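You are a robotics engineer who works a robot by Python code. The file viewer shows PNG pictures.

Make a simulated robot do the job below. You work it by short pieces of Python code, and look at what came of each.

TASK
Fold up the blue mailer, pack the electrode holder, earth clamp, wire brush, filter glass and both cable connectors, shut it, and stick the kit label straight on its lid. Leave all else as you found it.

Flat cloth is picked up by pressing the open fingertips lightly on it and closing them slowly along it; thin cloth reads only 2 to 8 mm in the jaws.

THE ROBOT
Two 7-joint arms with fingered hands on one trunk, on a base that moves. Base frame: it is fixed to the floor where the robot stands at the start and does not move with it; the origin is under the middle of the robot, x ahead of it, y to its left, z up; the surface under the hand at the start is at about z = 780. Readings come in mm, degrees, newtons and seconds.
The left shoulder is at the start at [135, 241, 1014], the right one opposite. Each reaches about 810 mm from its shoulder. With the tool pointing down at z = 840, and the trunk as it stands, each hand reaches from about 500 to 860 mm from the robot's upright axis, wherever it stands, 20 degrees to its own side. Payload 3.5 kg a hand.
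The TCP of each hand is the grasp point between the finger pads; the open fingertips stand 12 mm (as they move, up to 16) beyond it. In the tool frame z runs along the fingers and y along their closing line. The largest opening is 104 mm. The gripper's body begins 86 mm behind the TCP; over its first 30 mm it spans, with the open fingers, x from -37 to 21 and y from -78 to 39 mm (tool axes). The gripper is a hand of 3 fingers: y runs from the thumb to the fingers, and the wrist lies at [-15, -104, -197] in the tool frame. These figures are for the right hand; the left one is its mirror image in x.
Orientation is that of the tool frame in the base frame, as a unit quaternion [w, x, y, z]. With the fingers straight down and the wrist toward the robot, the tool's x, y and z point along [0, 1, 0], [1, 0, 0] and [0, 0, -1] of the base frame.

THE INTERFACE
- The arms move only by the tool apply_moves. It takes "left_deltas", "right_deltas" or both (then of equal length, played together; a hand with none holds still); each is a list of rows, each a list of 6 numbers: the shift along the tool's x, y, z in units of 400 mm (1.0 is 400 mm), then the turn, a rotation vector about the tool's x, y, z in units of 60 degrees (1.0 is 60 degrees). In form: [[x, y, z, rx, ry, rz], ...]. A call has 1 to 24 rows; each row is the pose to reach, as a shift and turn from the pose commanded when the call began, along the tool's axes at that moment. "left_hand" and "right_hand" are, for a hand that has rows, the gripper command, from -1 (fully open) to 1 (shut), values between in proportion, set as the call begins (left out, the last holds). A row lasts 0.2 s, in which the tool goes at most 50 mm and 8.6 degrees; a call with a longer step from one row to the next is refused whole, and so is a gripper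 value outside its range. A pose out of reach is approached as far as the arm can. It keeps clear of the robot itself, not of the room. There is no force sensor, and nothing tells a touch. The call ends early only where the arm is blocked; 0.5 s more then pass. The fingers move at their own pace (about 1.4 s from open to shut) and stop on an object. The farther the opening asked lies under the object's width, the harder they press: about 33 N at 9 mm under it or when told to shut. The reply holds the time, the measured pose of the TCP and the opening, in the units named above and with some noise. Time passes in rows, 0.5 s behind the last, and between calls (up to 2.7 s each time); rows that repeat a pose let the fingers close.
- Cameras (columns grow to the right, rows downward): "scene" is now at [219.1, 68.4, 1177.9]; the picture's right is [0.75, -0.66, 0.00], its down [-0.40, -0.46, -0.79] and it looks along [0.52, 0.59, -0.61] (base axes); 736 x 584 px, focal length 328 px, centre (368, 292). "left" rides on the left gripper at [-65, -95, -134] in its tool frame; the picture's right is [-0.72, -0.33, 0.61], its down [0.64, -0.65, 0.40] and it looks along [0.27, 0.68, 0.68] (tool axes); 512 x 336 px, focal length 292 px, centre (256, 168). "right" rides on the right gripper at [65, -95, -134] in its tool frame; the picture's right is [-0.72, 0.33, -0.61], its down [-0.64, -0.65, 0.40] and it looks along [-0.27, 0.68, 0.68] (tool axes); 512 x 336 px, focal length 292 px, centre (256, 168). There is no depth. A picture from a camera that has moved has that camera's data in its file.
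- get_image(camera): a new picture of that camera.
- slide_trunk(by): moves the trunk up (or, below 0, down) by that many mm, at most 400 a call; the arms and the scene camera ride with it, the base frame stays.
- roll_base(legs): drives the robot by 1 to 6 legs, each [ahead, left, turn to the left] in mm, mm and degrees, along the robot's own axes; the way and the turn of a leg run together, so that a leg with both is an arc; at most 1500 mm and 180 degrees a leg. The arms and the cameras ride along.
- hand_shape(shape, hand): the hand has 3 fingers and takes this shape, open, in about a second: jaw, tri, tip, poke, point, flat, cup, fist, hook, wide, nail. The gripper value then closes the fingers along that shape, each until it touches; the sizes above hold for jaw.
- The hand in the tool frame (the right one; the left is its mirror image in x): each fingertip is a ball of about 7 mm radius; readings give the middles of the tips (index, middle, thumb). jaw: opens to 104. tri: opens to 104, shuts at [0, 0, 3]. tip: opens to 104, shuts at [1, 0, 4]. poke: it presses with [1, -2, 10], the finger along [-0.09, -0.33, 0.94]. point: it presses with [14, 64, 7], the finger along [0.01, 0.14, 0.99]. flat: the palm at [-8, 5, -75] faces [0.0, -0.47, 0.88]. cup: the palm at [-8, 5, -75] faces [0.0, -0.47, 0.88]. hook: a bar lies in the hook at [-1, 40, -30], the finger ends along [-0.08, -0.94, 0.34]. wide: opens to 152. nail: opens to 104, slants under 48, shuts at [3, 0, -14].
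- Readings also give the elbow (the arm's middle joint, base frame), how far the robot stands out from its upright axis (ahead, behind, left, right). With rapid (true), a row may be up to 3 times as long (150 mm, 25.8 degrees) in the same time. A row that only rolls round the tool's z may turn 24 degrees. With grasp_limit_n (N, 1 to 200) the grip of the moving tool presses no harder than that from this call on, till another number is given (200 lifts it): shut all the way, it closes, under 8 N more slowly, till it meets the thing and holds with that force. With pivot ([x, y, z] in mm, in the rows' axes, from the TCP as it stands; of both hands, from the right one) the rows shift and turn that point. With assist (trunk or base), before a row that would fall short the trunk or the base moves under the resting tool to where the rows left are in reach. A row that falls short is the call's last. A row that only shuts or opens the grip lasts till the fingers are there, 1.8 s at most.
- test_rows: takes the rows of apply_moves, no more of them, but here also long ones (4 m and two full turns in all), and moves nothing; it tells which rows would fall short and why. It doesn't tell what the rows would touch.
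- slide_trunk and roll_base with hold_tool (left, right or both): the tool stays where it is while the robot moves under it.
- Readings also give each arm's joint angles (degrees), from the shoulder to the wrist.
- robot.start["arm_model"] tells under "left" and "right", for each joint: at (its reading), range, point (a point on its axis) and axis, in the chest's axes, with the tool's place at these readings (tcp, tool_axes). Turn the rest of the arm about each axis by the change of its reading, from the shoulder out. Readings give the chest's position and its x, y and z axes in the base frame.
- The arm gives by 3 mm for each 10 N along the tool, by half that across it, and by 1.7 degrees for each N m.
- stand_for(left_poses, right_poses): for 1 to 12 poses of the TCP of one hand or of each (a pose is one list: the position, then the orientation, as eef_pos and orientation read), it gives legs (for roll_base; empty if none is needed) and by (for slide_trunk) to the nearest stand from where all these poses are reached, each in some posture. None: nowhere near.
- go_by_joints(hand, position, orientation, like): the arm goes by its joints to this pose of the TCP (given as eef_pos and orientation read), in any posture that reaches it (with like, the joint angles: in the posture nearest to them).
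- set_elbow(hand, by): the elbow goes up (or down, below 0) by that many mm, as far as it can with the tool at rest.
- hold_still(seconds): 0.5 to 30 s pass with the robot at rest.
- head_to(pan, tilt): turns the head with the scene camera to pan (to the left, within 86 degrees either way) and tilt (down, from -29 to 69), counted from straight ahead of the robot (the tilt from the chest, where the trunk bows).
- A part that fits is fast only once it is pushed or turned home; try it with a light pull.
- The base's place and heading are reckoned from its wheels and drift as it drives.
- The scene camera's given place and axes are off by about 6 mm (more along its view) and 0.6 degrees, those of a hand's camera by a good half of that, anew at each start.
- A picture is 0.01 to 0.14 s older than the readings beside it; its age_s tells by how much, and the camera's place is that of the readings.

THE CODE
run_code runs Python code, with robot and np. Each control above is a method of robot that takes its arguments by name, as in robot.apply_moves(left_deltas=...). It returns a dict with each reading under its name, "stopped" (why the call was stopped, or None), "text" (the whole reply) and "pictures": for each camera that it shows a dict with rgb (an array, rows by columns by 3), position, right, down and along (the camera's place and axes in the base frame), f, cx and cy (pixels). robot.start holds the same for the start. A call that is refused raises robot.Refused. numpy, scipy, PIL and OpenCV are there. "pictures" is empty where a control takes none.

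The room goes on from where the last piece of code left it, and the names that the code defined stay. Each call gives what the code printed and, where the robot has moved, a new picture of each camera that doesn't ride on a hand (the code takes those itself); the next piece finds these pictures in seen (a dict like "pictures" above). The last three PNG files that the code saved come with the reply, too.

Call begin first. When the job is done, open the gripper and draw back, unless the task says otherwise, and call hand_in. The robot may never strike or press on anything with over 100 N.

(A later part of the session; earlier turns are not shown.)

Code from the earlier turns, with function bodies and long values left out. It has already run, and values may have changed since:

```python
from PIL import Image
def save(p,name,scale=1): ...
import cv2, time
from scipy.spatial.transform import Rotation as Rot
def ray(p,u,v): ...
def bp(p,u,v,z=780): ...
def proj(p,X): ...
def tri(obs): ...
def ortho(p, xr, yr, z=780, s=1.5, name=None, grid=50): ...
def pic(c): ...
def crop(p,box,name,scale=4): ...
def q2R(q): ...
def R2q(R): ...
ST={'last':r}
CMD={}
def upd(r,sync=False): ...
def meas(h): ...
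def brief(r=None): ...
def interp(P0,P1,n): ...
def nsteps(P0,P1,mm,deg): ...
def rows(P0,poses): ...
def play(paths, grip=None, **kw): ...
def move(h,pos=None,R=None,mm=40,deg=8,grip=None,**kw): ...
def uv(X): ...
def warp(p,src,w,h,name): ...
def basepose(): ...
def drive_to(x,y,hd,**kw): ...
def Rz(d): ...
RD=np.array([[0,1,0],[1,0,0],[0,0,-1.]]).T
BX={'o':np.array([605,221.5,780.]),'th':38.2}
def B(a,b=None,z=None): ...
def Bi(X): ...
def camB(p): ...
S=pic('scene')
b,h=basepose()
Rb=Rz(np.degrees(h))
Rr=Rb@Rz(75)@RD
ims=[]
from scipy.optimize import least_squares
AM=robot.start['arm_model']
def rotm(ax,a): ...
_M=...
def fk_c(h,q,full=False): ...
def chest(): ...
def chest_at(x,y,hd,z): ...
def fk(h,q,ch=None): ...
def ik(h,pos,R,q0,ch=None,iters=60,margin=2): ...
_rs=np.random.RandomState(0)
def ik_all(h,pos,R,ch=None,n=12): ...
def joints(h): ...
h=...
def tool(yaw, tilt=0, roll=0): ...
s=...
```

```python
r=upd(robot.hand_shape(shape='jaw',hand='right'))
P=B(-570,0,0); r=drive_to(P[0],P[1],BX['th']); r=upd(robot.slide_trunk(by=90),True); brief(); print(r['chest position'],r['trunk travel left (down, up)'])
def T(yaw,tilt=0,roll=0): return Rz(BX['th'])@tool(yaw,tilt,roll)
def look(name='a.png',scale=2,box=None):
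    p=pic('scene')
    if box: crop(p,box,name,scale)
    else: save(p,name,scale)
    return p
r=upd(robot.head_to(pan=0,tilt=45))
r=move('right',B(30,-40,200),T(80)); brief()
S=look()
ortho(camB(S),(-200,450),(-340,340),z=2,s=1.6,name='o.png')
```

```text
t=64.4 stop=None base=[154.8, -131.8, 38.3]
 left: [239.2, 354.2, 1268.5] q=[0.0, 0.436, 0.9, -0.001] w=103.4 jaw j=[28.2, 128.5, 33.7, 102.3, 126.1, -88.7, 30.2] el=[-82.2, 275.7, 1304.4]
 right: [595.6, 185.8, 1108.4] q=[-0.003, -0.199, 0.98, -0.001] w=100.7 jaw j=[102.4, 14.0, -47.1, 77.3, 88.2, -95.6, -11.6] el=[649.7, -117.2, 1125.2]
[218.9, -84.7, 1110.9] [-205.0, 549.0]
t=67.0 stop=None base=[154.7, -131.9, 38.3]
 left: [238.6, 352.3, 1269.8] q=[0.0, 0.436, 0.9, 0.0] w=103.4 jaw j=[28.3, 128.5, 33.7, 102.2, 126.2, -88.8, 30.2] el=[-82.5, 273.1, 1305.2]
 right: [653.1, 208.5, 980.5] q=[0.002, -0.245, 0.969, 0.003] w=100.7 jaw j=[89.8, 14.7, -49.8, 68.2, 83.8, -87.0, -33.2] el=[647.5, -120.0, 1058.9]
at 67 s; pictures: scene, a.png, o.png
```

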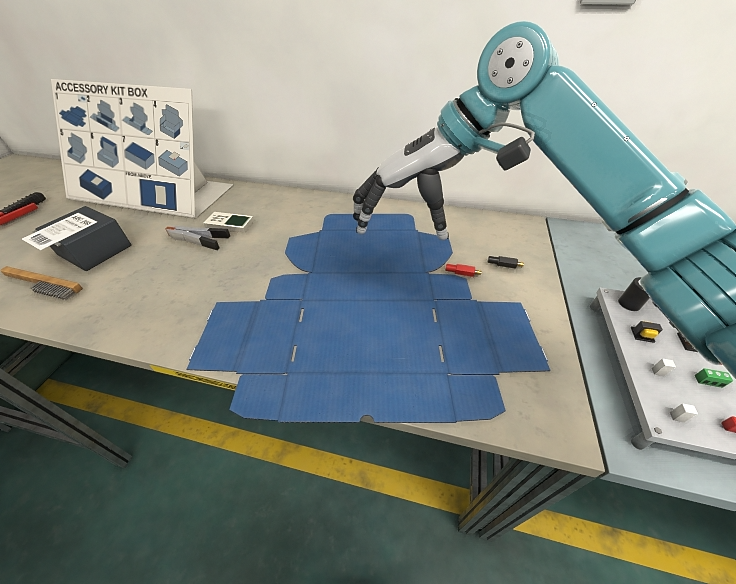

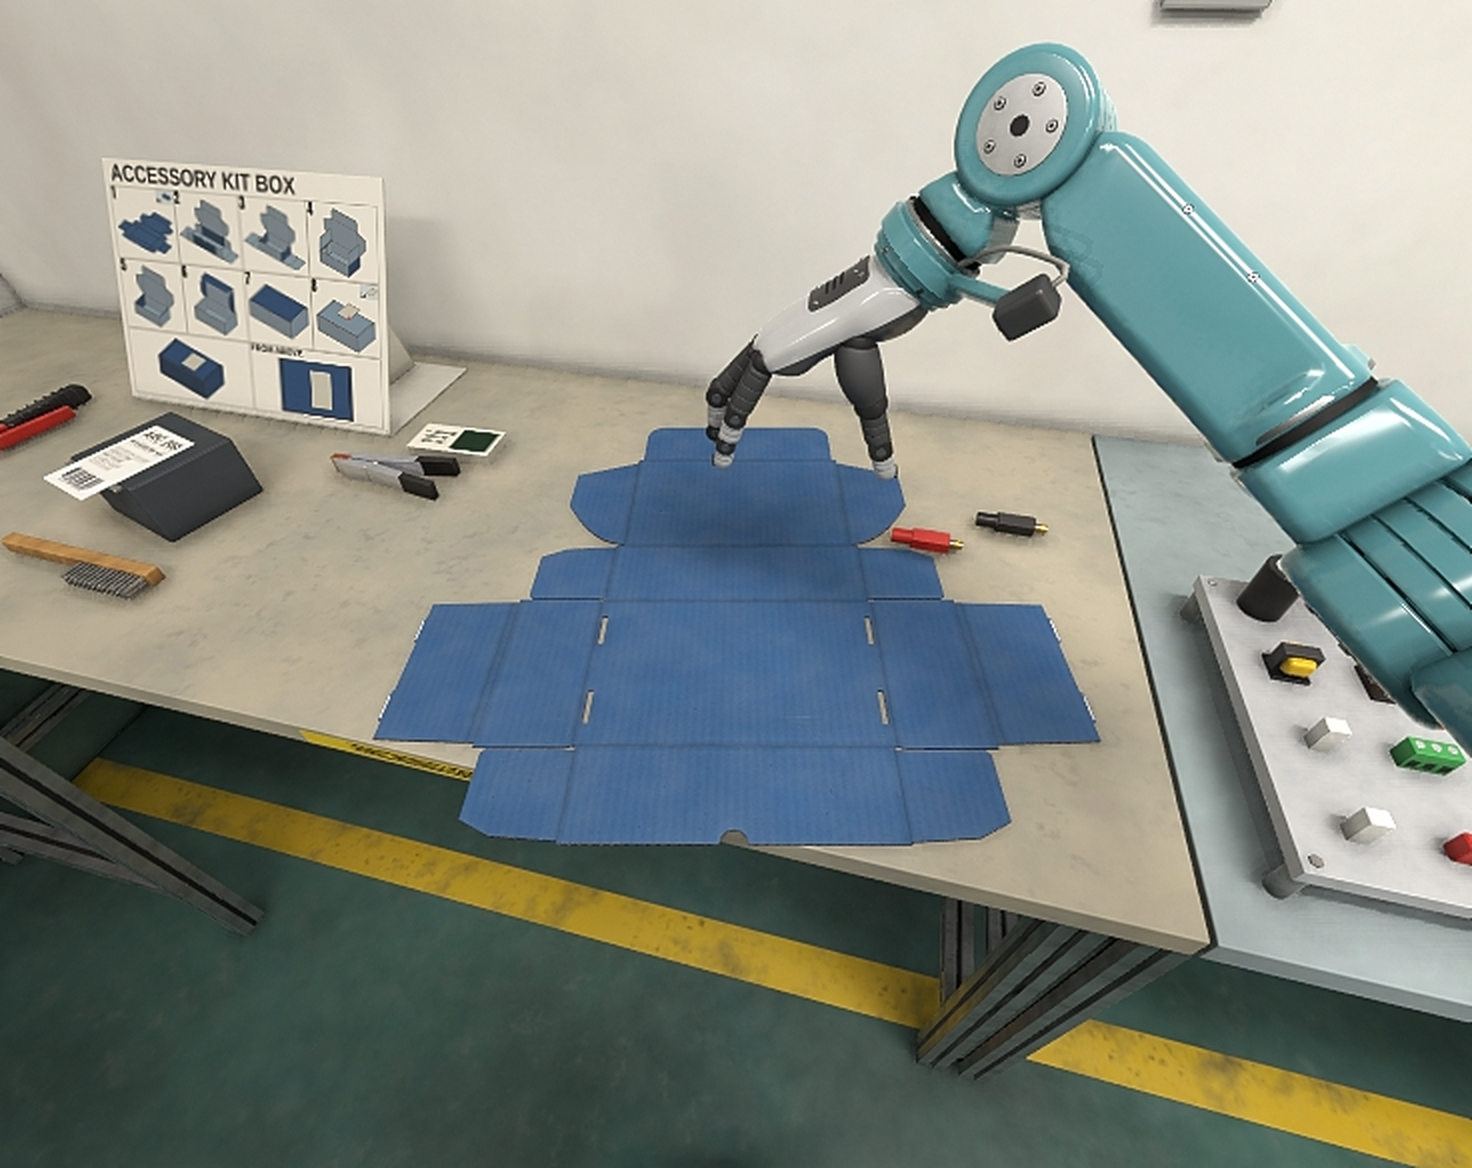

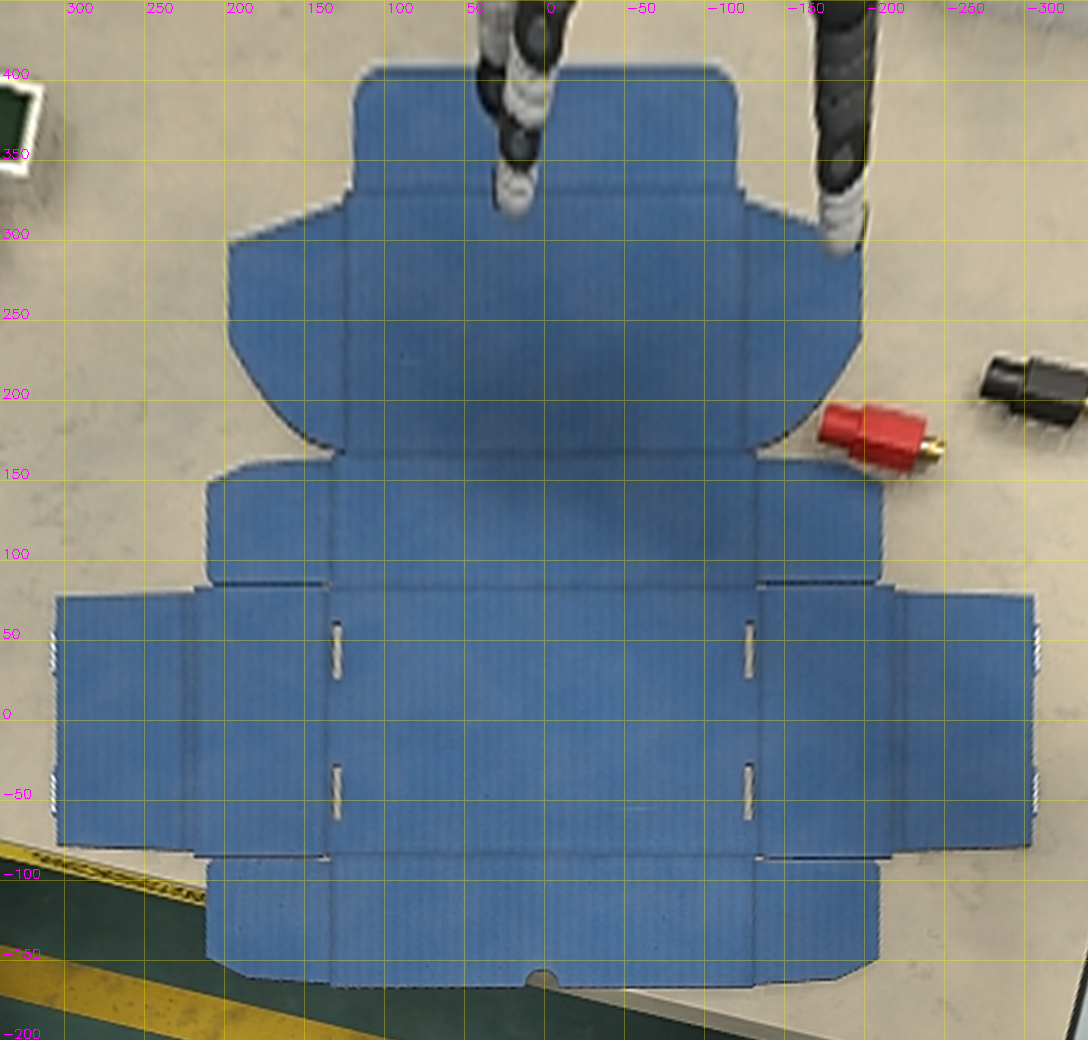

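```python
def tips(h):
    p,R=meas(h); return np.array([Bi(p+R@np.array(t)) for t in ST['last'][h+'_fingertips']])
def err(h):
    p,R=meas(h); return np.round(Rz(BX['th']).T@(p-CMD[h][0]),1), np.round(np.degrees(Rot.from_matrix(R@CMD[h][1].T).as_rotvec())@Rz(BX['th']),1)
np.set_printoptions(suppress=True,precision=1,linewidth=200)
r=move('right',B(30,-40,30),T(80),grip=-1)
for z in [22,18,16,14,12,10,8]:
    r=move('right',B(30,-40,z)); e=err('right')
    print(z,Bi(meas('right')[0]),e,tips('right').round(1).tolist(),r['right_fingertips'])
    if e[0][2]>1.5: break
```

```text
22 [ 29.6 -38.8  22.6] (array([-0.4,  1.2,  0.6]), array([ 0.1, -0.3,  0. ])) [[34.3, 19.3, 19.3], [51.2, 17.3, 20.3], [19.0, -98.1, 20.4]] [[5.5, 58.1, 3.4], [-11.5, 59.0, 2.5], [0.2, -60.2, 2.0]]
18 [ 30.7 -39.8  18.5] (array([0.7, 0.2, 0.5]), array([ 0.1, -0.3,  0. ])) [[35.3, 18.4, 15.2], [52.2, 16.3, 16.2], [20.1, -99.0, 16.3]] [[5.5, 58.1, 3.4], [-11.5, 59.0, 2.5], [0.2, -60.2, 2.0]]
16 [ 30.3 -39.5  17.1] (array([0.3, 0.5, 1.1]), array([ 0.1, -0.3,  0. ])) [[34.9, 18.7, 13.8], [51.8, 16.7, 14.8], [19.7, -98.7, 14.9]] [[5.5, 58.1, 3.4], [-11.5, 59.0, 2.5], [0.2, -60.2, 2.0]]
14 [ 30.7 -39.4  16. ] (array([0.7, 0.6, 2. ]), array([ 0.1, -0.3,  0. ])) [[35.3, 18.8, 12.7], [52.2, 16.7, 13.7], [20.1, -98.7, 13.8]] [[5.5, 58.1, 3.4], [-11.5, 59.0, 2.5], [0.2, -60.2, 2.0]]
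at 71 s; pictures: scene
```

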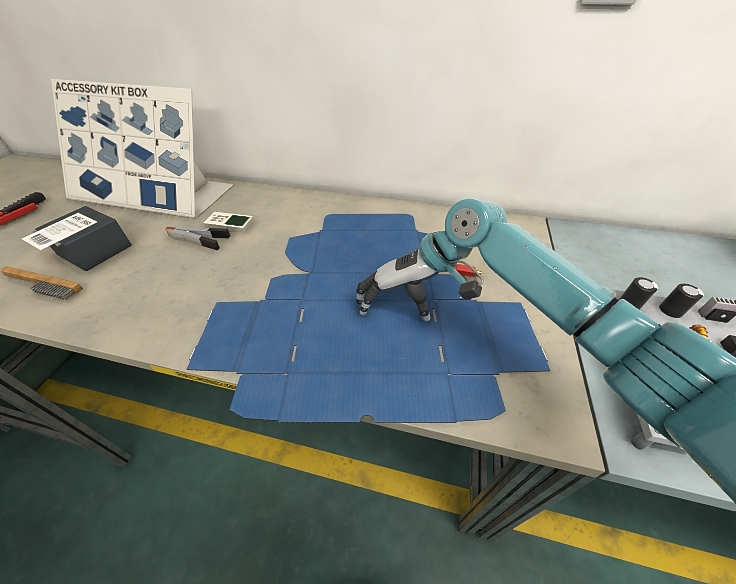

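```python
for z in [13,12,11,10,9,8]:
    r=move('right',B(30,-40,z)); e=err('right')
    print(z,Bi(meas('right')[0]),e,tips('right').round(1).tolist(),r['right_fingertips'])
    if e[0][2]>3.5: break
p=pic('scene'); print([proj(p,B(t)) for t in tips('right')])
crop(p,(320,240,480,360),'a.png',8)
save(pic('right'),'b.png',2)
```

```text
13 [ 30.6 -38.9  14. ] (array([0.6, 1.1, 1. ]), array([ 0.1, -0.3,  0. ])) [[35.3, 19.3, 10.7], [52.2, 17.3, 11.7], [20.0, -98.1, 11.8]] [[5.5, 58.1, 3.4], [-11.5, 59.0, 2.5], [0.2, -60.2, 2.0]]
12 [ 30.6 -38.6  13.7] (array([0.6, 1.4, 1.7]), array([ 0.5, -0.3,  0. ])) [[35.2, 19.6, 10.8], [51.3, 17.3, 10.0], [20.0, -97.8, 11.1]] [[5.5, 58.1, 3.4], [-10.7, 58.6, 4.3], [0.2, -60.2, 2.0]]
11 [ 29.3 -37.5  13.4] (array([-0.7,  2.5,  2.4]), array([ 0.6, -0.5,  0.2])) [[33.9, 20.8, 10.7], [49.9, 18.5, 9.9], [18.7, -96.2, 10.5]] [[5.5, 58.1, 3.4], [-10.7, 58.6, 4.3], [0.4, -59.7, 2.1]]
10 [ 29.2 -38.   13. ] (array([-0.8,  2. ,  3. ]), array([ 0.8, -0.5,  0.2])) [[33.7, 20.3, 10.4], [49.8, 18.0, 9.6], [18.6, -96.7, 10.0]] [[5.5, 58.1, 3.4], [-10.7, 58.6, 4.3], [0.4, -59.7, 2.1]]
9 [ 29.2 -37.9  12.9] (array([-0.8,  2.1,  3.9]), array([ 0.8, -0.6,  0.3])) [[33.6, 20.4, 10.4], [49.7, 18.1, 9.7], [18.2, -97.5, 9.8]] [[5.5, 58.1, 3.4], [-10.7, 58.6, 4.3], [0.8, -60.7, 2.1]]
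[array([357.1, 315.6]), array([358.5, 309.6]), array([420.1, 322.2])]
at 73 s; pictures: scene, a.png, b.png
```

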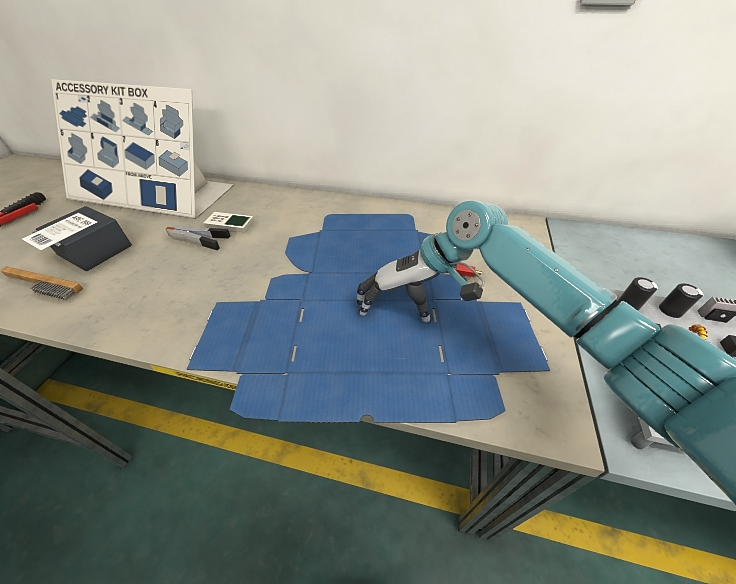

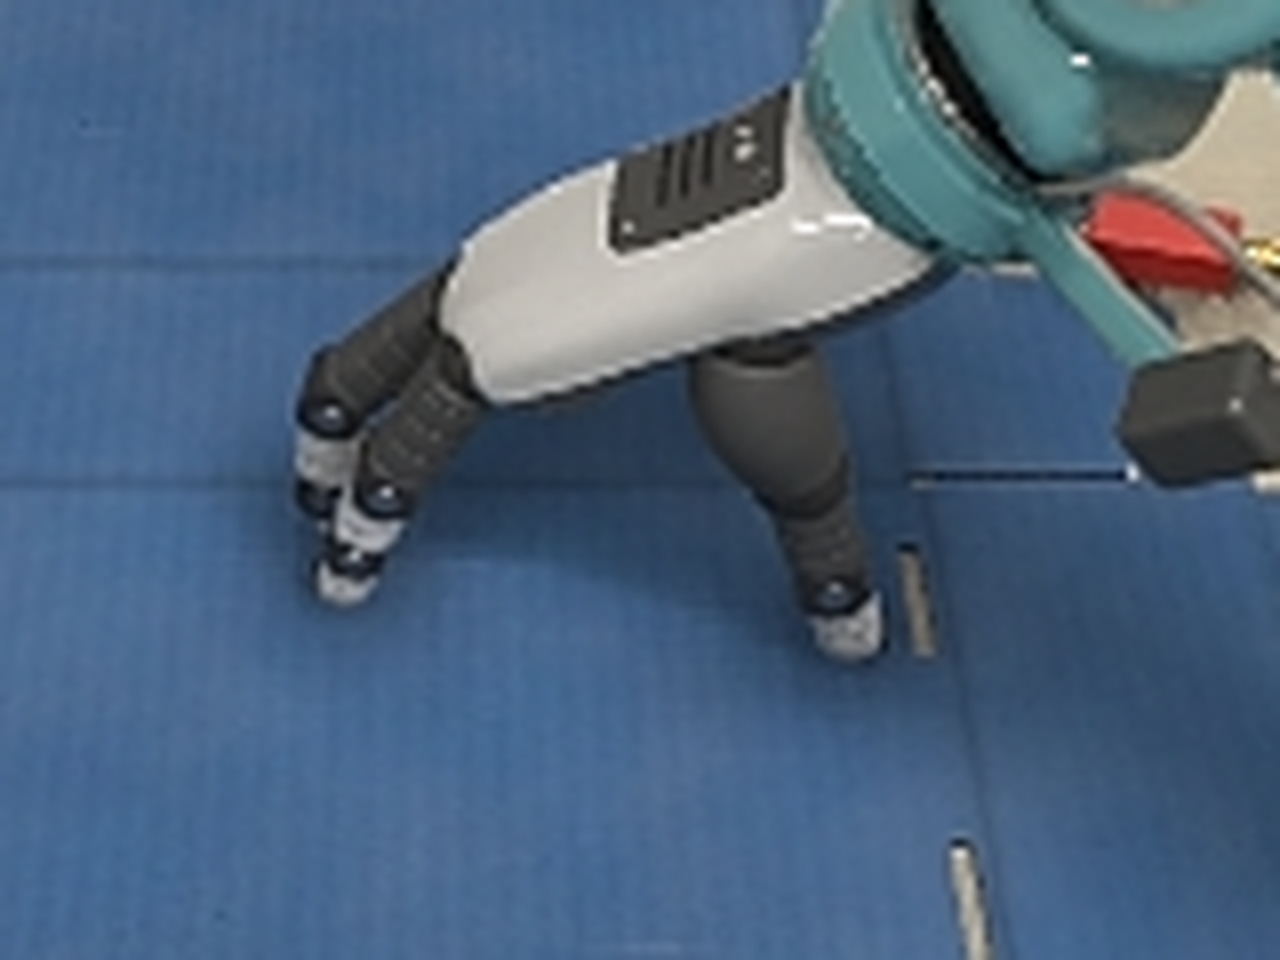

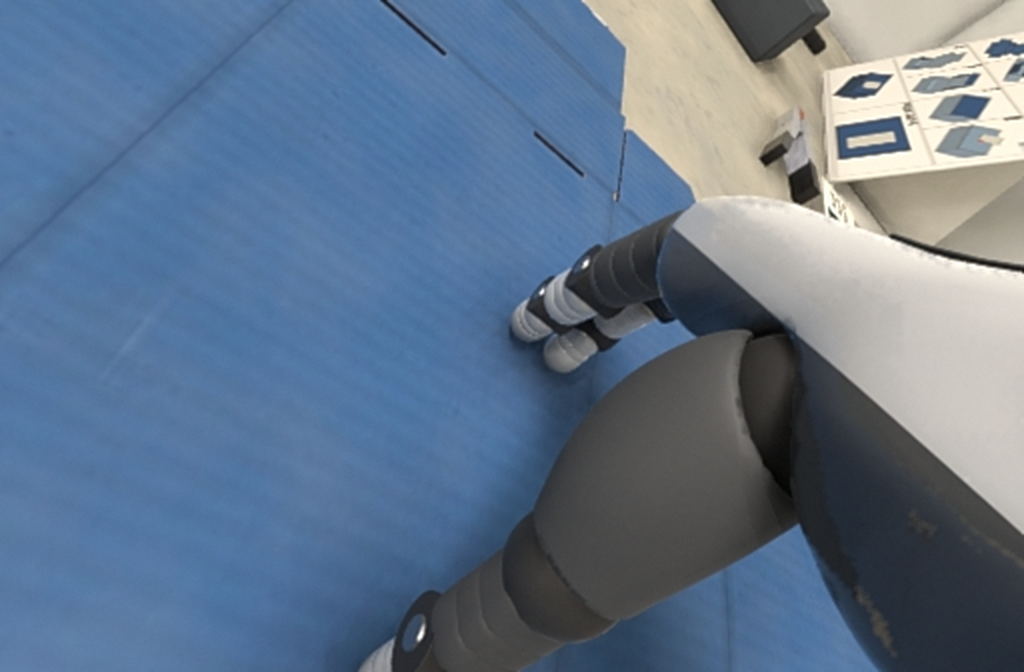

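```python
r=move('right',B(30,-40,30))
cal=[]
def calshot(h):
    r=upd(robot.hold_still(seconds=0.5)); p=pic('scene'); t=tips(h)
    cal.append((p,B(t[0]),B(t[2])))
for (a,b_,z,yaw) in [(-170,150,260,-75),(-100,120,150,-80),(0,200,30,-80),(150,130,30,-70),(100,120,200,-70),(-130,20,30,-80)]:
    r=move('left',B(a,b_,max(z,120)),T(yaw)); r=move('left',B(a,b_,z)); calshot('left'); r=move('left',B(a,b_,max(z,120)))
    print(err('left'))
def calsheet(cal,corr=lambda p:p):
    tiles=[]
    for p,*Xs in cal:
        for X in Xs:
            c=proj(corr(p),X); c0=np.round(c).astype(int); W=16;sc=10
            im=cv2.getRectSubPix(p['rgb'],(2*W,2*W),(float(c0[0])-0.5,float(c0[1])-0.5))
            im=cv2.resize(im,None,fx=sc,fy=sc,interpolation=cv2.INTER_CUBIC)
            rad=7.3*p['f']/((X-p['position'])@p['along'])
            cc=(c-c0+W)*sc
            cv2.circle(im,(int(cc[0]),int(cc[1])),int(rad*sc),(255,0,0),1); cv2.drawMarker(im,(int(cc[0]),int(cc[1])),(255,0,0),0,8)
            cv2.putText(im,f"{len(tiles)}",(3,15),0,0.5,(255,255,0),1)
            tiles.append(im)
    while len(tiles)%4: tiles.append(tiles[0]*0)
    Image.fromarray(np.vstack([np.hstack(tiles[i:i+4]) for i in range(0,len(tiles),4)])).save('a.png')
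calsheet(cal)
```

```text
(array([ 1.4, -2.3, -0.1]), array([0. , 0. , 0.1]))
(array([ 1.9, -2.2, -1.2]), array([ 0.1, -0.3, -0. ]))
(array([ 0.8, -1.1,  2.9]), array([ 0.2, -0.2,  0.1]))
(array([-95.7,  44.6,  81.6]), array([ 0.2, -0.4, -6.2]))
(array([-98.6,  49.5,  80.6]), array([ 0.2, -0.4, -6.2]))
(array([-109.7,   74. ,   82.4]), array([ 0.1, -0.5, -6. ]))
at 93 s; pictures: scene, a.png
```

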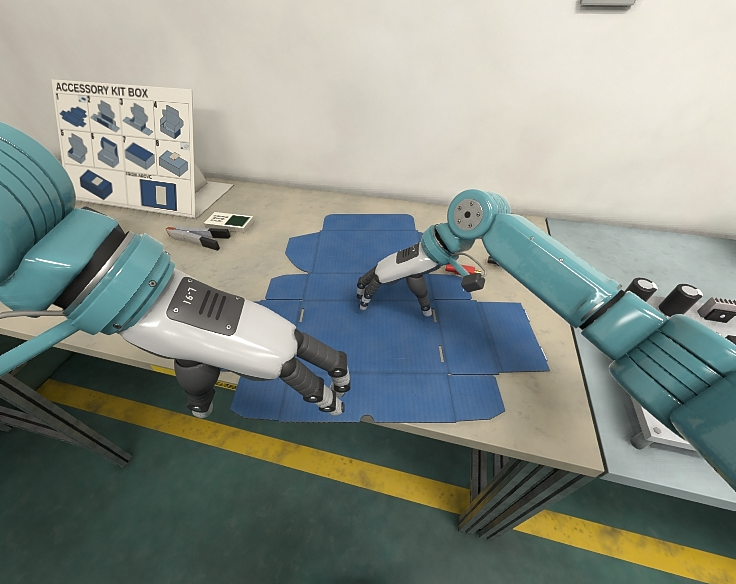

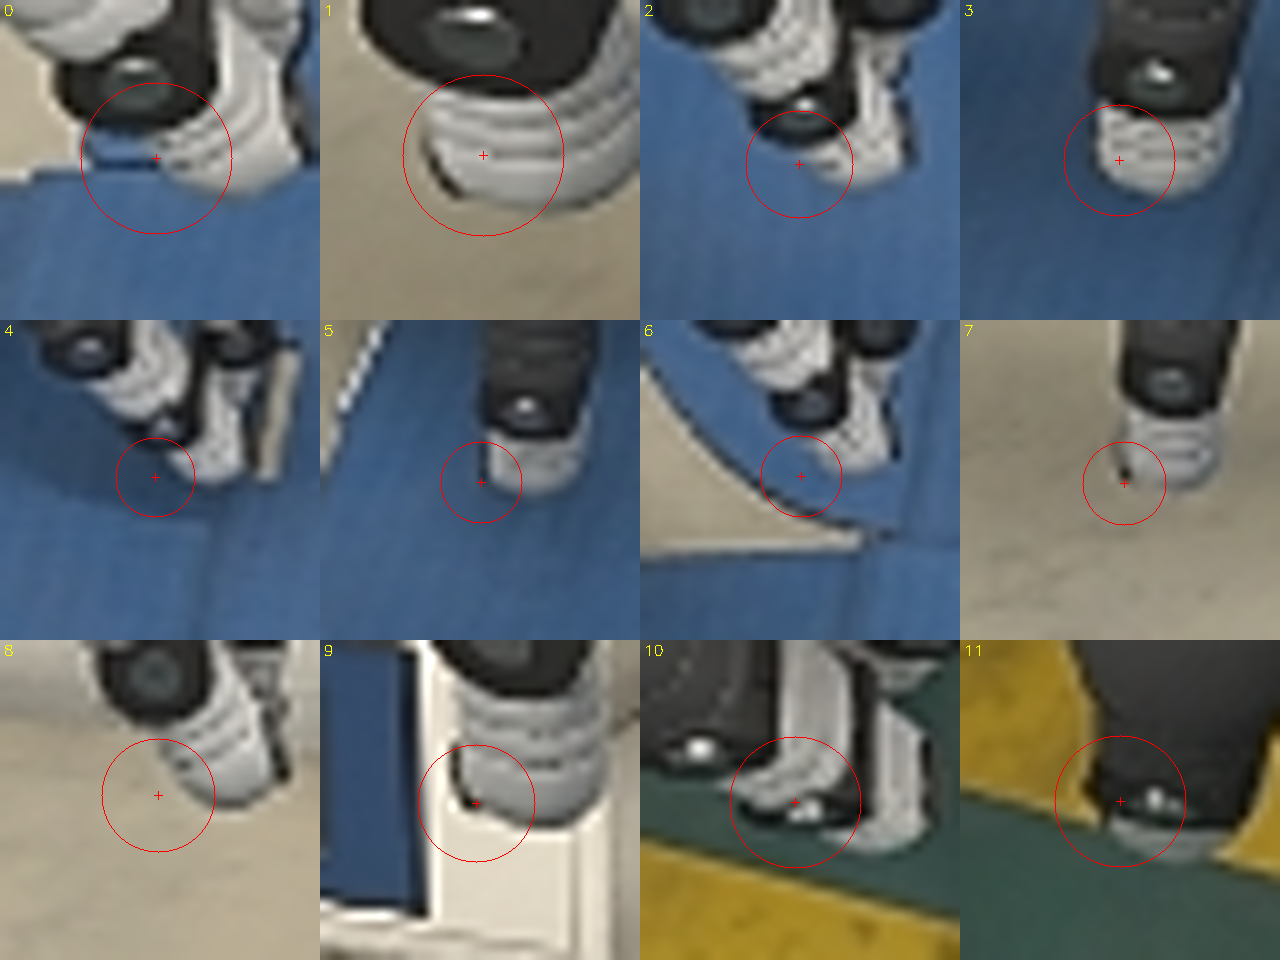

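```python
off=[(84,-23),(65,-40),(63,-21),(46,-25),(55,-25),(52,-30),(56,-34),(46,-38),(70,-35),(64,-35),(80,0),(55,-3)]
OBS=[]
k=0
for p_,*Xs in cal:
    for X in Xs:
        OBS.append((p_,X,proj(p_,X)+np.array(off[k])/10)); k+=1
OBS.append((p,B(33.6,20.4,10.4),np.array([362.4,312.2]))); OBS.append((p,B(18.2,-97.5,9.8),np.array([425.4,318.0])))
def corr_with(p,x):
    C=np.array([p['right'],p['down'],p['along']]).T
    C2=C@Rot.from_rotvec(np.radians(x[:3])).as_matrix()
    q=dict(p); q['position']=np.array(p['position'])+C@x[3:6]; q['right'],q['down'],q['along']=C2.T
    return q
def res(x): return np.r_[np.concatenate([proj(corr_with(p,x),X)-u for p,X,u in OBS])/0.7, x[:3]/0.6, x[3:6]/[5,5,8]]
sol=least_squares(res,np.zeros(6)); print(np.round(sol.x,2).tolist(), res(sol.x)*0.7)
CORR={'scene':sol.x,'left':np.zeros(6),'right':np.zeros(6)}
def rawpic(c): return robot.get_image(camera=c)['pictures'][c]
def pic(c): 
    p=rawpic(c); q=corr_with(p,CORR[c]); q['raw']=p; return q
print(ST['last']['text'][-400:])
upd(ST['last'],True); brief()
t=robot.test_rows(left_deltas=rows(CMD['left'],interp(CMD['left'],(B(300,100,30),T(-70)),14))); print(t)
```

```text
[-0.52, -0.27, -0.25, -7.5, -0.74, 5.59] [-0.4 -0.2 -0.1  1.3  0.3 -0.2  1.2 -0.1 -0.5 -0.2 -0.5  0.1 -0.2  0.3  0.3  0.5 -0.3 -0.8 -0.8 -1.  -0.6 -0.7  1.  -1.1  0.1  1.   0.7  2.1 -0.6 -0.3 -0.3 -1.  -0.1  0.5]
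.5, -72.2, -43.9]
right_elbow: [629.7, -141.1, 978.2]
left joints allow a turn about the tool's z of: [70.0, -10.0]
trunk travel left (down, up): [-205.0, 549.0]
robot x, y, heading: [154.7, -131.9, 38.3]
stands out: [653.0, 240.0, 532.0, 376.0]
chest position: [217.8, -85.4, 1111.6]
chest axes: [[0.7662, 0.6055, -0.2153], [-0.62, 0.7846, 0.0], [0.1689, 0.1335, 0.9765]]
head pan, tilt: [0.0, 44.9]
t=92.8 stop=None base=[154.7, -131.9, 38.3]
 left: [358.5, 147.1, 982.4] q=[-0.002, 0.933, 0.36, 0.004] w=103.7 jaw j=[-33.5, 128.7, 59.8, 139.8, 118.7, -38.1, -11.8] el=[75.1, 385.8, 1239.8]
 right: [653.3, 208.8, 809.8] q=[0.001, -0.244, 0.97, 0.002] w=101.2 jaw j=[72.9, 15.3, -54.1, 65.9, 77.5, -72.2, -43.9] el=[629.7, -141.1, 978.2]
{'stopped': None, 'text': 'left hand would fall short: row 7, 8, 9, 10, 11, 12, 13, 14 (row 7: joint 1, 2 at its end (1 is at the shoulder); short by 31.0 mm and 1.0 degrees; no clear posture reaches the last pose from here; it does with the base 200.0 mm ahead and 0.0 to the left and the trunk moved by -150.0; with assist the robot looks for a place from which the rows are in reach)\nleft fingertips at the last pose, as now bent (base frame): [[829.0, 450.0, 804.0], [839.0, 464.0, 803.0], [733.0, 517.0, 805.0]]', 'left hand would fall short': 'row 7, 8, 9, 10, 11, 12, 13, 14 (row 7: joint 1, 2 at its end (1 is at the shoulder); short by 31.0 mm and 1.0 degrees; no clear posture reaches the last pose from here; it does with the base 200.0 mm ahead and 0.0 to the left and the trunk moved by -150.0; with assist the robot looks for a place from which the rows are in reach)', 'left fingertips at the last pose, as now bent (base frame)': [[829.0, 450.0, 804.0], [839.0, 464.0, 803.0], [733.0, 517.0, 805.0]], 'pictures': {}}
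at 93 s; pictures: scene
```

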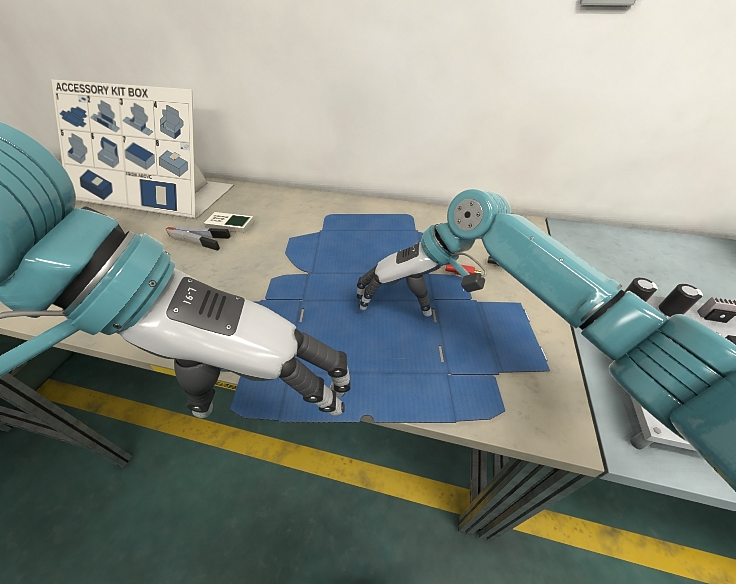

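```python
class Halt(Exception): pass
def play(paths,grip=None,test=True,tol=14,**kw):
    n=len(next(iter(paths.values())))
    for i in range(0,n,24):
        a={h+'_deltas':rows(CMD[h],ps[i:i+24]) for h,ps in paths.items()}
        if test:
            t=robot.test_rows(**a)
            if 'every row is in reach' not in t['text']:
                raise Halt('REACH: '+t['text'][:700])
        for h in paths:
            if grip and h in grip and i==0: a[h+'_hand']=float(grip[h])
        r=upd(robot.apply_moves(**a,**kw))
        for h,ps in paths.items(): CMD[h]=ps[i:i+24][-1]
        extra=[k for k in r if k not in KEYS and 'joints allow' not in k]
        if extra: print({k:r[k] for k in extra})
        if r['stopped']:
            for h in paths: print(h,err(h)); CMD[h]=meas(h)
            raise Halt('STOPPED '+str(r['stopped']))
        for h in paths:
            if np.linalg.norm(err(h)[0])>tol:
                raise Halt(f'OFF {h} {err(h)} '+r['text'][:300])
    return r
KEYS=set(ST['last'].keys())
def gbj(h,pos,R,like=None):
    kw={} if like is None else {'like':[float(x) for x in like]}
    r=upd(robot.go_by_joints(hand=h,position=[float(x) for x in pos],orientation=R2q(R),**kw))
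    CMD[h]=(np.array(pos,float),R)
    if r['stopped'] or np.linalg.norm(err(h)[0])>5: print('GBJ',r['stopped'],err(h)); CMD[h]=meas(h)
    return r
qr=np.array([89.8, 14.7, -49.8, 68.2, 83.8, -87.0, -33.2])
pr,Rr,pts=fk_c('right',qr,True)[:3]
Mi=np.diag([1,-1,1.])
import itertools
for sg in itertools.product([1,-1],repeat=3):
    q=qr*np.array([1,1,sg[0],1,sg[1],1,sg[2]])
    pl,Rl,ptl=fk_c('left',q,True)[:3]
    print(sg,np.round(pl-Mi@pr),np.round(np.degrees(Rot.from_matrix(Rl.T@(Mi@Rr@np.diag([-1,1,1]))).magnitude())))
```

```text
(1, 1, 1) [0. 0. 0.] 0.0
(1, 1, -1) [-22. -31.  17.] 66.0
(1, -1, 1) [-82. 269. 341.] 168.0
(1, -1, -1) [-41. 276. 337.] 166.0
(-1, 1, 1) [-92. 356. 336.] 100.0
(-1, 1, -1) [-126.  368.  358.] 121.0
(-1, -1, 1) [-179.  632.    3.] 139.0
(-1, -1, -1) [-138.  640.    7.] 171.0
at 93 s; pictures: none, as the robot has not moved
```

```python
def sols(h,pos,R,n=16,ch=None):
    s=ik_all(h,pos,R,ch,n)
    for m,q in s[:6]: print(round(m),q.round(),Bi(fk(h,q,ch)[2][3]).round())
    return s
r=move('left',B(-200,200,280))
q,e=ik('left',B(-150,150,330),T(-80),[100,30,-55,90,85,-85,-10]); print(q,e)
r=gbj('left',B(-150,150,330),T(-80),q); brief()
r=upd(robot.hand_shape(shape='nail',hand='left'))
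r=move('left',B(-230,20,385),T(-90),grip=0.1); r=upd(robot.hold_still(seconds=1)); brief(); print(r['left_fingertips'])
r=upd(robot.head_to(pan=0,tilt=20)); p=look()
print(Bi(p['position']))
```

```text
[ 98.7  44.2 -42.8 110.4 111.2 -95.7  -6.6] 0.003934852075096198
t=98.6 stop=None base=[154.7, -131.9, 38.3]
 left: [395.0, 246.9, 1109.1] q=[0.001, 0.913, 0.409, 0.001] w=103.7 jaw j=[105.6, 48.7, -52.9, 110.5, 115.4, -89.0, -9.5] el=[120.6, 418.2, 1139.4]
 right: [653.1, 208.8, 810.2] q=[0.002, -0.244, 0.97, 0.002] w=101.2 jaw j=[72.9, 15.3, -54.2, 65.7, 77.6, -72.1, -44.0] el=[626.1, -140.0, 975.2]
t=102.7 stop=None base=[154.7, -131.9, 38.3]
 left: [411.4, 95.6, 1164.0] q=[0.0, 0.945, 0.327, -0.001] w=44.3 nail j=[117.9, 26.1, -54.1, 109.7, 117.6, -86.1, 6.6] el=[221.9, 367.3, 1198.0]
 right: [653.3, 208.8, 810.0] q=[0.002, -0.244, 0.97, 0.002] w=101.2 jaw j=[73.0, 15.3, -54.1, 66.0, 77.5, -72.3, -43.7] el=[628.9, -140.5, 974.8]
[[-0.9, 30.4, -13.9], [9.0, -4.4, -46.9], [-1.2, -31.1, -14.3]]
[-356.6    6.4  521. ]
at 104 s; pictures: scene, a.png
```

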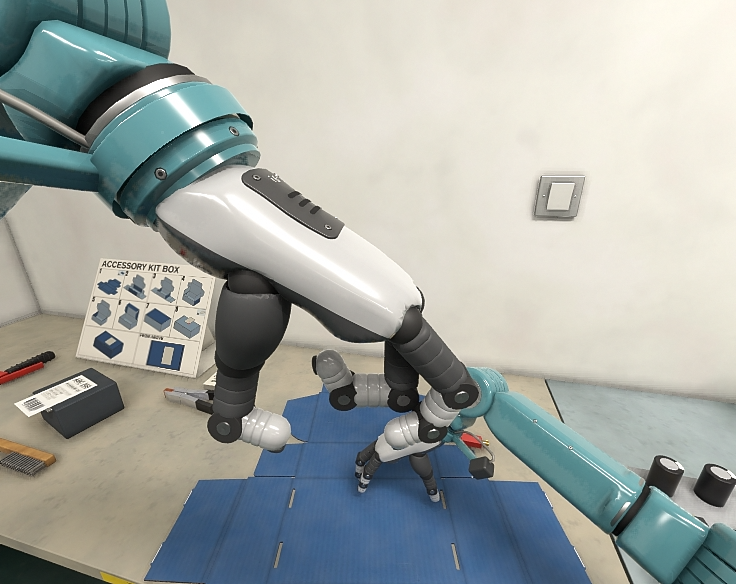

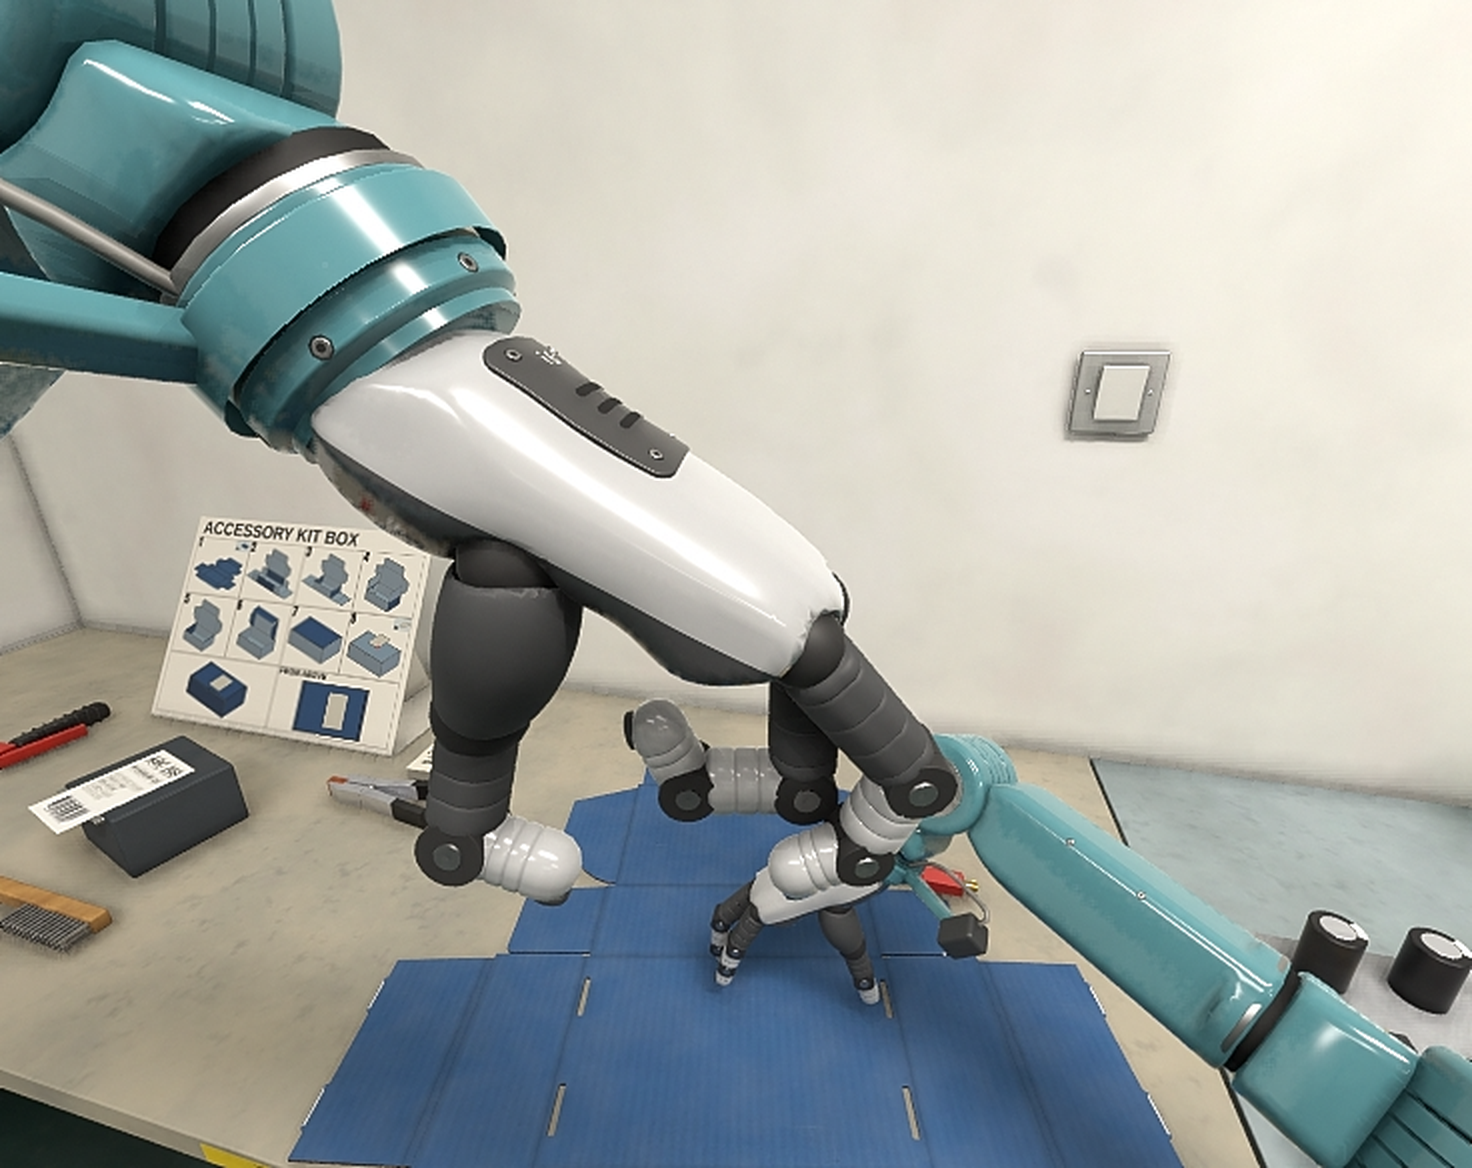

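```python
r=move('left',B(-170,5,480),T(-90)); r=upd(robot.head_to(pan=0,tilt=-10))
def profile(h,p,s=3.2,yr=(-85,125),zr=(-125,25),lab=''):
    P,R=meas(h)
    ys=np.arange(yr[0],yr[1],1/s); zs=np.arange(zr[0],zr[1],1/s)
    Z,Y=np.meshgrid(zs,ys,indexing='ij'); X=P+Y[...,None]*R[:,1]+Z[...,None]*R[:,2]
    uv=proj(p,X).astype(np.float32); im=cv2.remap(p['rgb'],uv[...,0],uv[...,1],cv2.INTER_CUBIC); ov=im.copy()
    for y in range(-80,yr[1],20):
        c=int((y-yr[0])*s); cv2.line(ov,(c,0),(c,im.shape[0]),(255,0,0),1); cv2.putText(im,str(y),(c+1,12),0,0.4,(0,0,255),1)
    for z in range(-120,zr[1],20):
        c=int((z-zr[0])*s); cv2.line(ov,(0,c),(im.shape[1],c),(255,0,0),1); cv2.putText(im,str(z),(1,c-1),0,0.4,(0,0,255),1)
    im=cv2.addWeighted(im,0.75,ov,0.25,0)
    for t in ST['last'][h+'_fingertips']: cv2.drawMarker(im,(int((t[1]-yr[0])*s),int((t[2]-zr[0])*s)),(0,200,0),0,10)
    cv2.putText(im,lab,(im.shape[1]-150,40),0,0.7,(0,0,0),2)
    return im
def shape(h,sh,g=None):
    if ST['last'][h+'_shape']!=sh: upd(robot.hand_shape(shape=sh,hand=h))
    if g is not None: grip(h,g)
def grip(h,g,**kw):
    return play({h:[CMD[h]]},{h:g},test=False,**kw)
ims=[]
for sh,g in [('nail',0.1),('nail',0.6),('jaw',-1),('jaw',0.4),('jaw',1),('poke',None),('flat',-1),('hook',-1)]:
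    shape('left',sh,g); r=upd(robot.hold_still(seconds=0.8)); print(sh,g,r['left_fingertips'],r['left_gripper_width'])
    ims.append(profile('left',pic('scene'),lab=f'{sh} {g}'))
Image.fromarray(np.vstack([np.hstack(ims[:2]),np.hstack(ims[2:4])])).save('a.png')
Image.fromarray(np.vstack([np.hstack(ims[4:6]),np.hstack(ims[6:8])])).save('b.png')
```

```text
nail 0.1 [[-0.9, 30.4, -13.9], [9.0, -4.4, -46.9], [-1.2, -31.1, -14.3]] 44.3
nail 0.6 [[-2.9, 16.3, -13.8], [9.0, -4.4, -46.9], [-1.8, -18.3, -14.9]] 20.0
jaw -1 [[-5.3, 58.2, 2.6], [11.0, 59.0, 4.6], [-0.1, -60.0, 1.5]] 95.5
jaw 0.4 [[-6.1, 21.7, 4.1], [10.5, 22.6, 3.8], [0.1, -23.0, 3.5]] 31.9
jaw 1 [[-6.4, 1.4, 2.9], [11.9, -1.4, 1.7], [2.4, 0.1, -0.1]] 0.0
poke None [[-1.8, 0.8, 3.0], [8.1, -3.0, -46.4], [-5.8, -3.4, -41.4]] 0.0
flat -1 [[-11.3, 96.0, -24.7], [11.7, 105.9, -19.9], [-40.1, 56.8, -46.3]] 0.0
hook -1 [[-7.7, 33.1, -16.8], [10.3, 37.5, -9.4], [-49.0, 47.9, -42.3]] 39.9
at 126 s; pictures: scene, a.png, b.png
```

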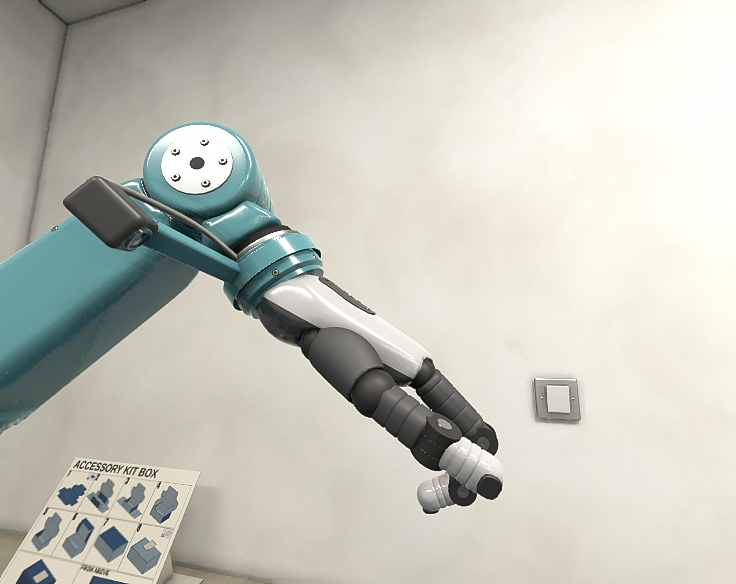

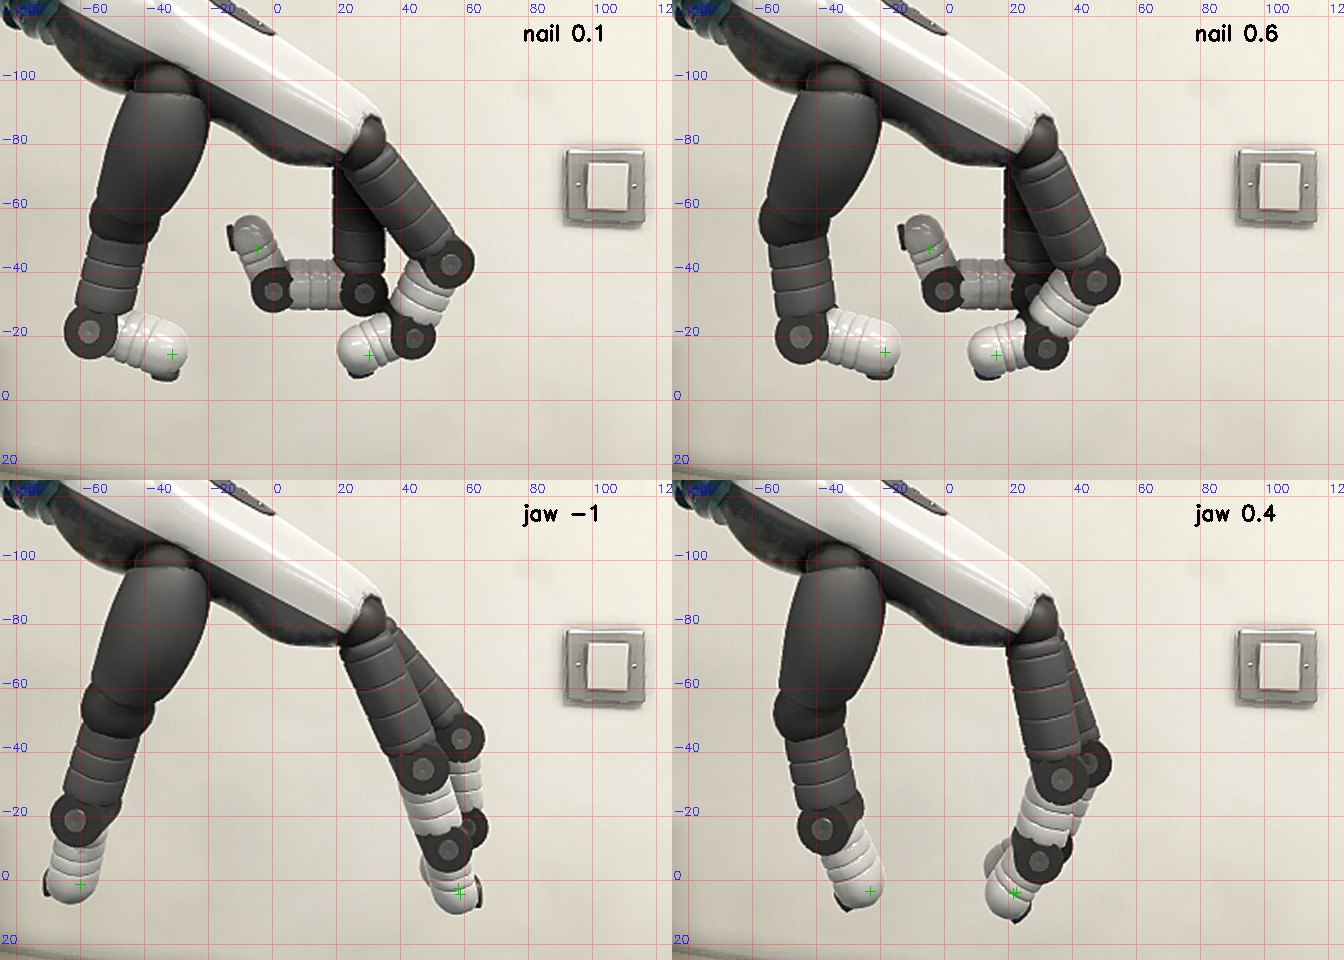

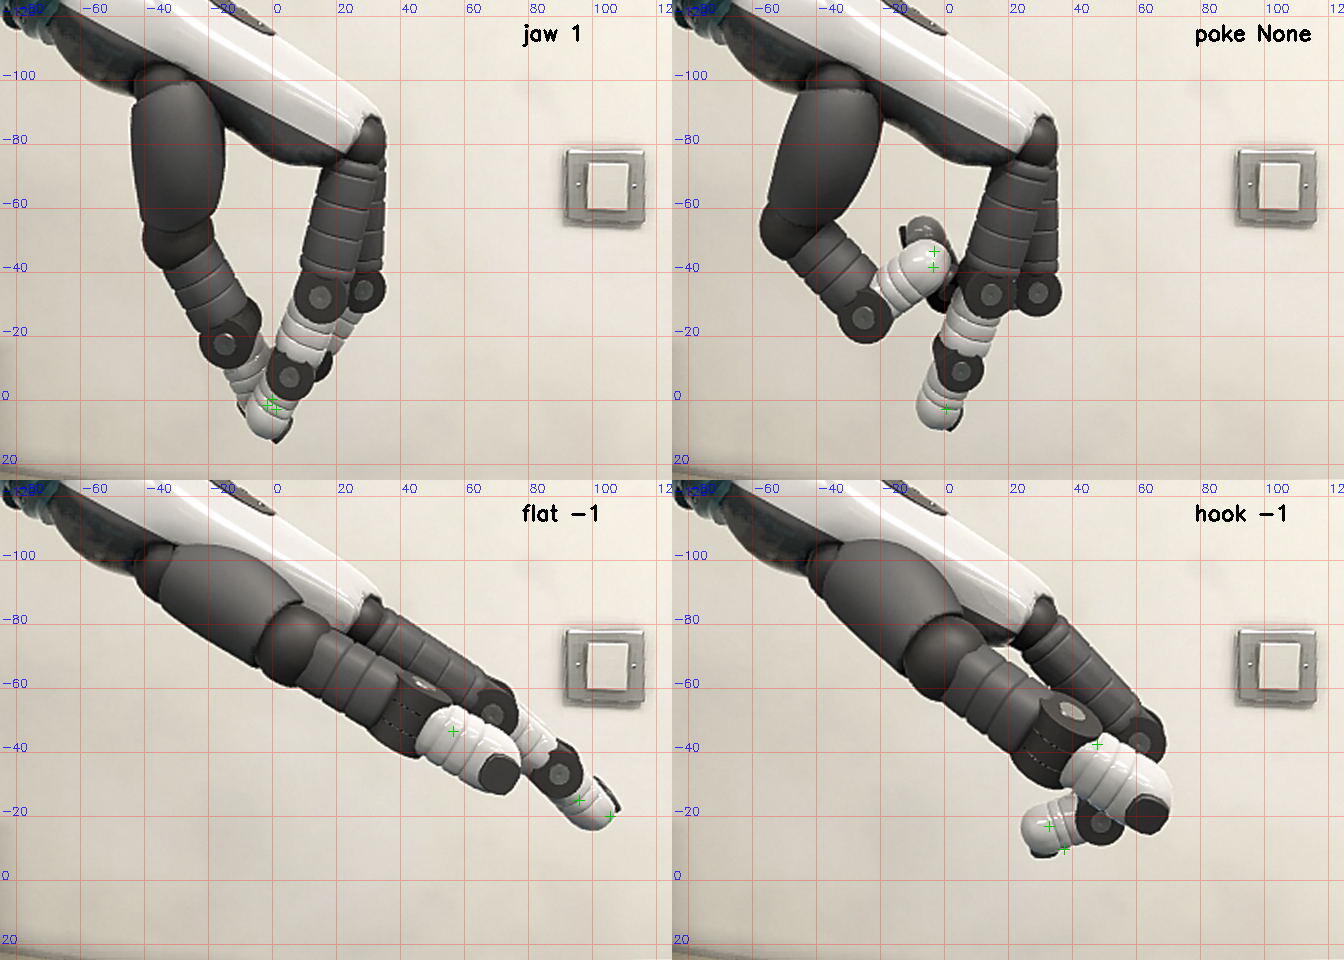

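```python
shape('left','flat',-1)
r=move('left',B(-170,330,260),T(-60))
r=move('right',B(-30,-250,260),T(70))
r=upd(robot.head_to(pan=0,tilt=50)); S=look()
ortho(camB(S),(-200,450),(-340,340),z=2.5,s=2,name='o.png')
FLAT=S
```

```text
at 133 s; pictures: scene, a.png, o.png
```

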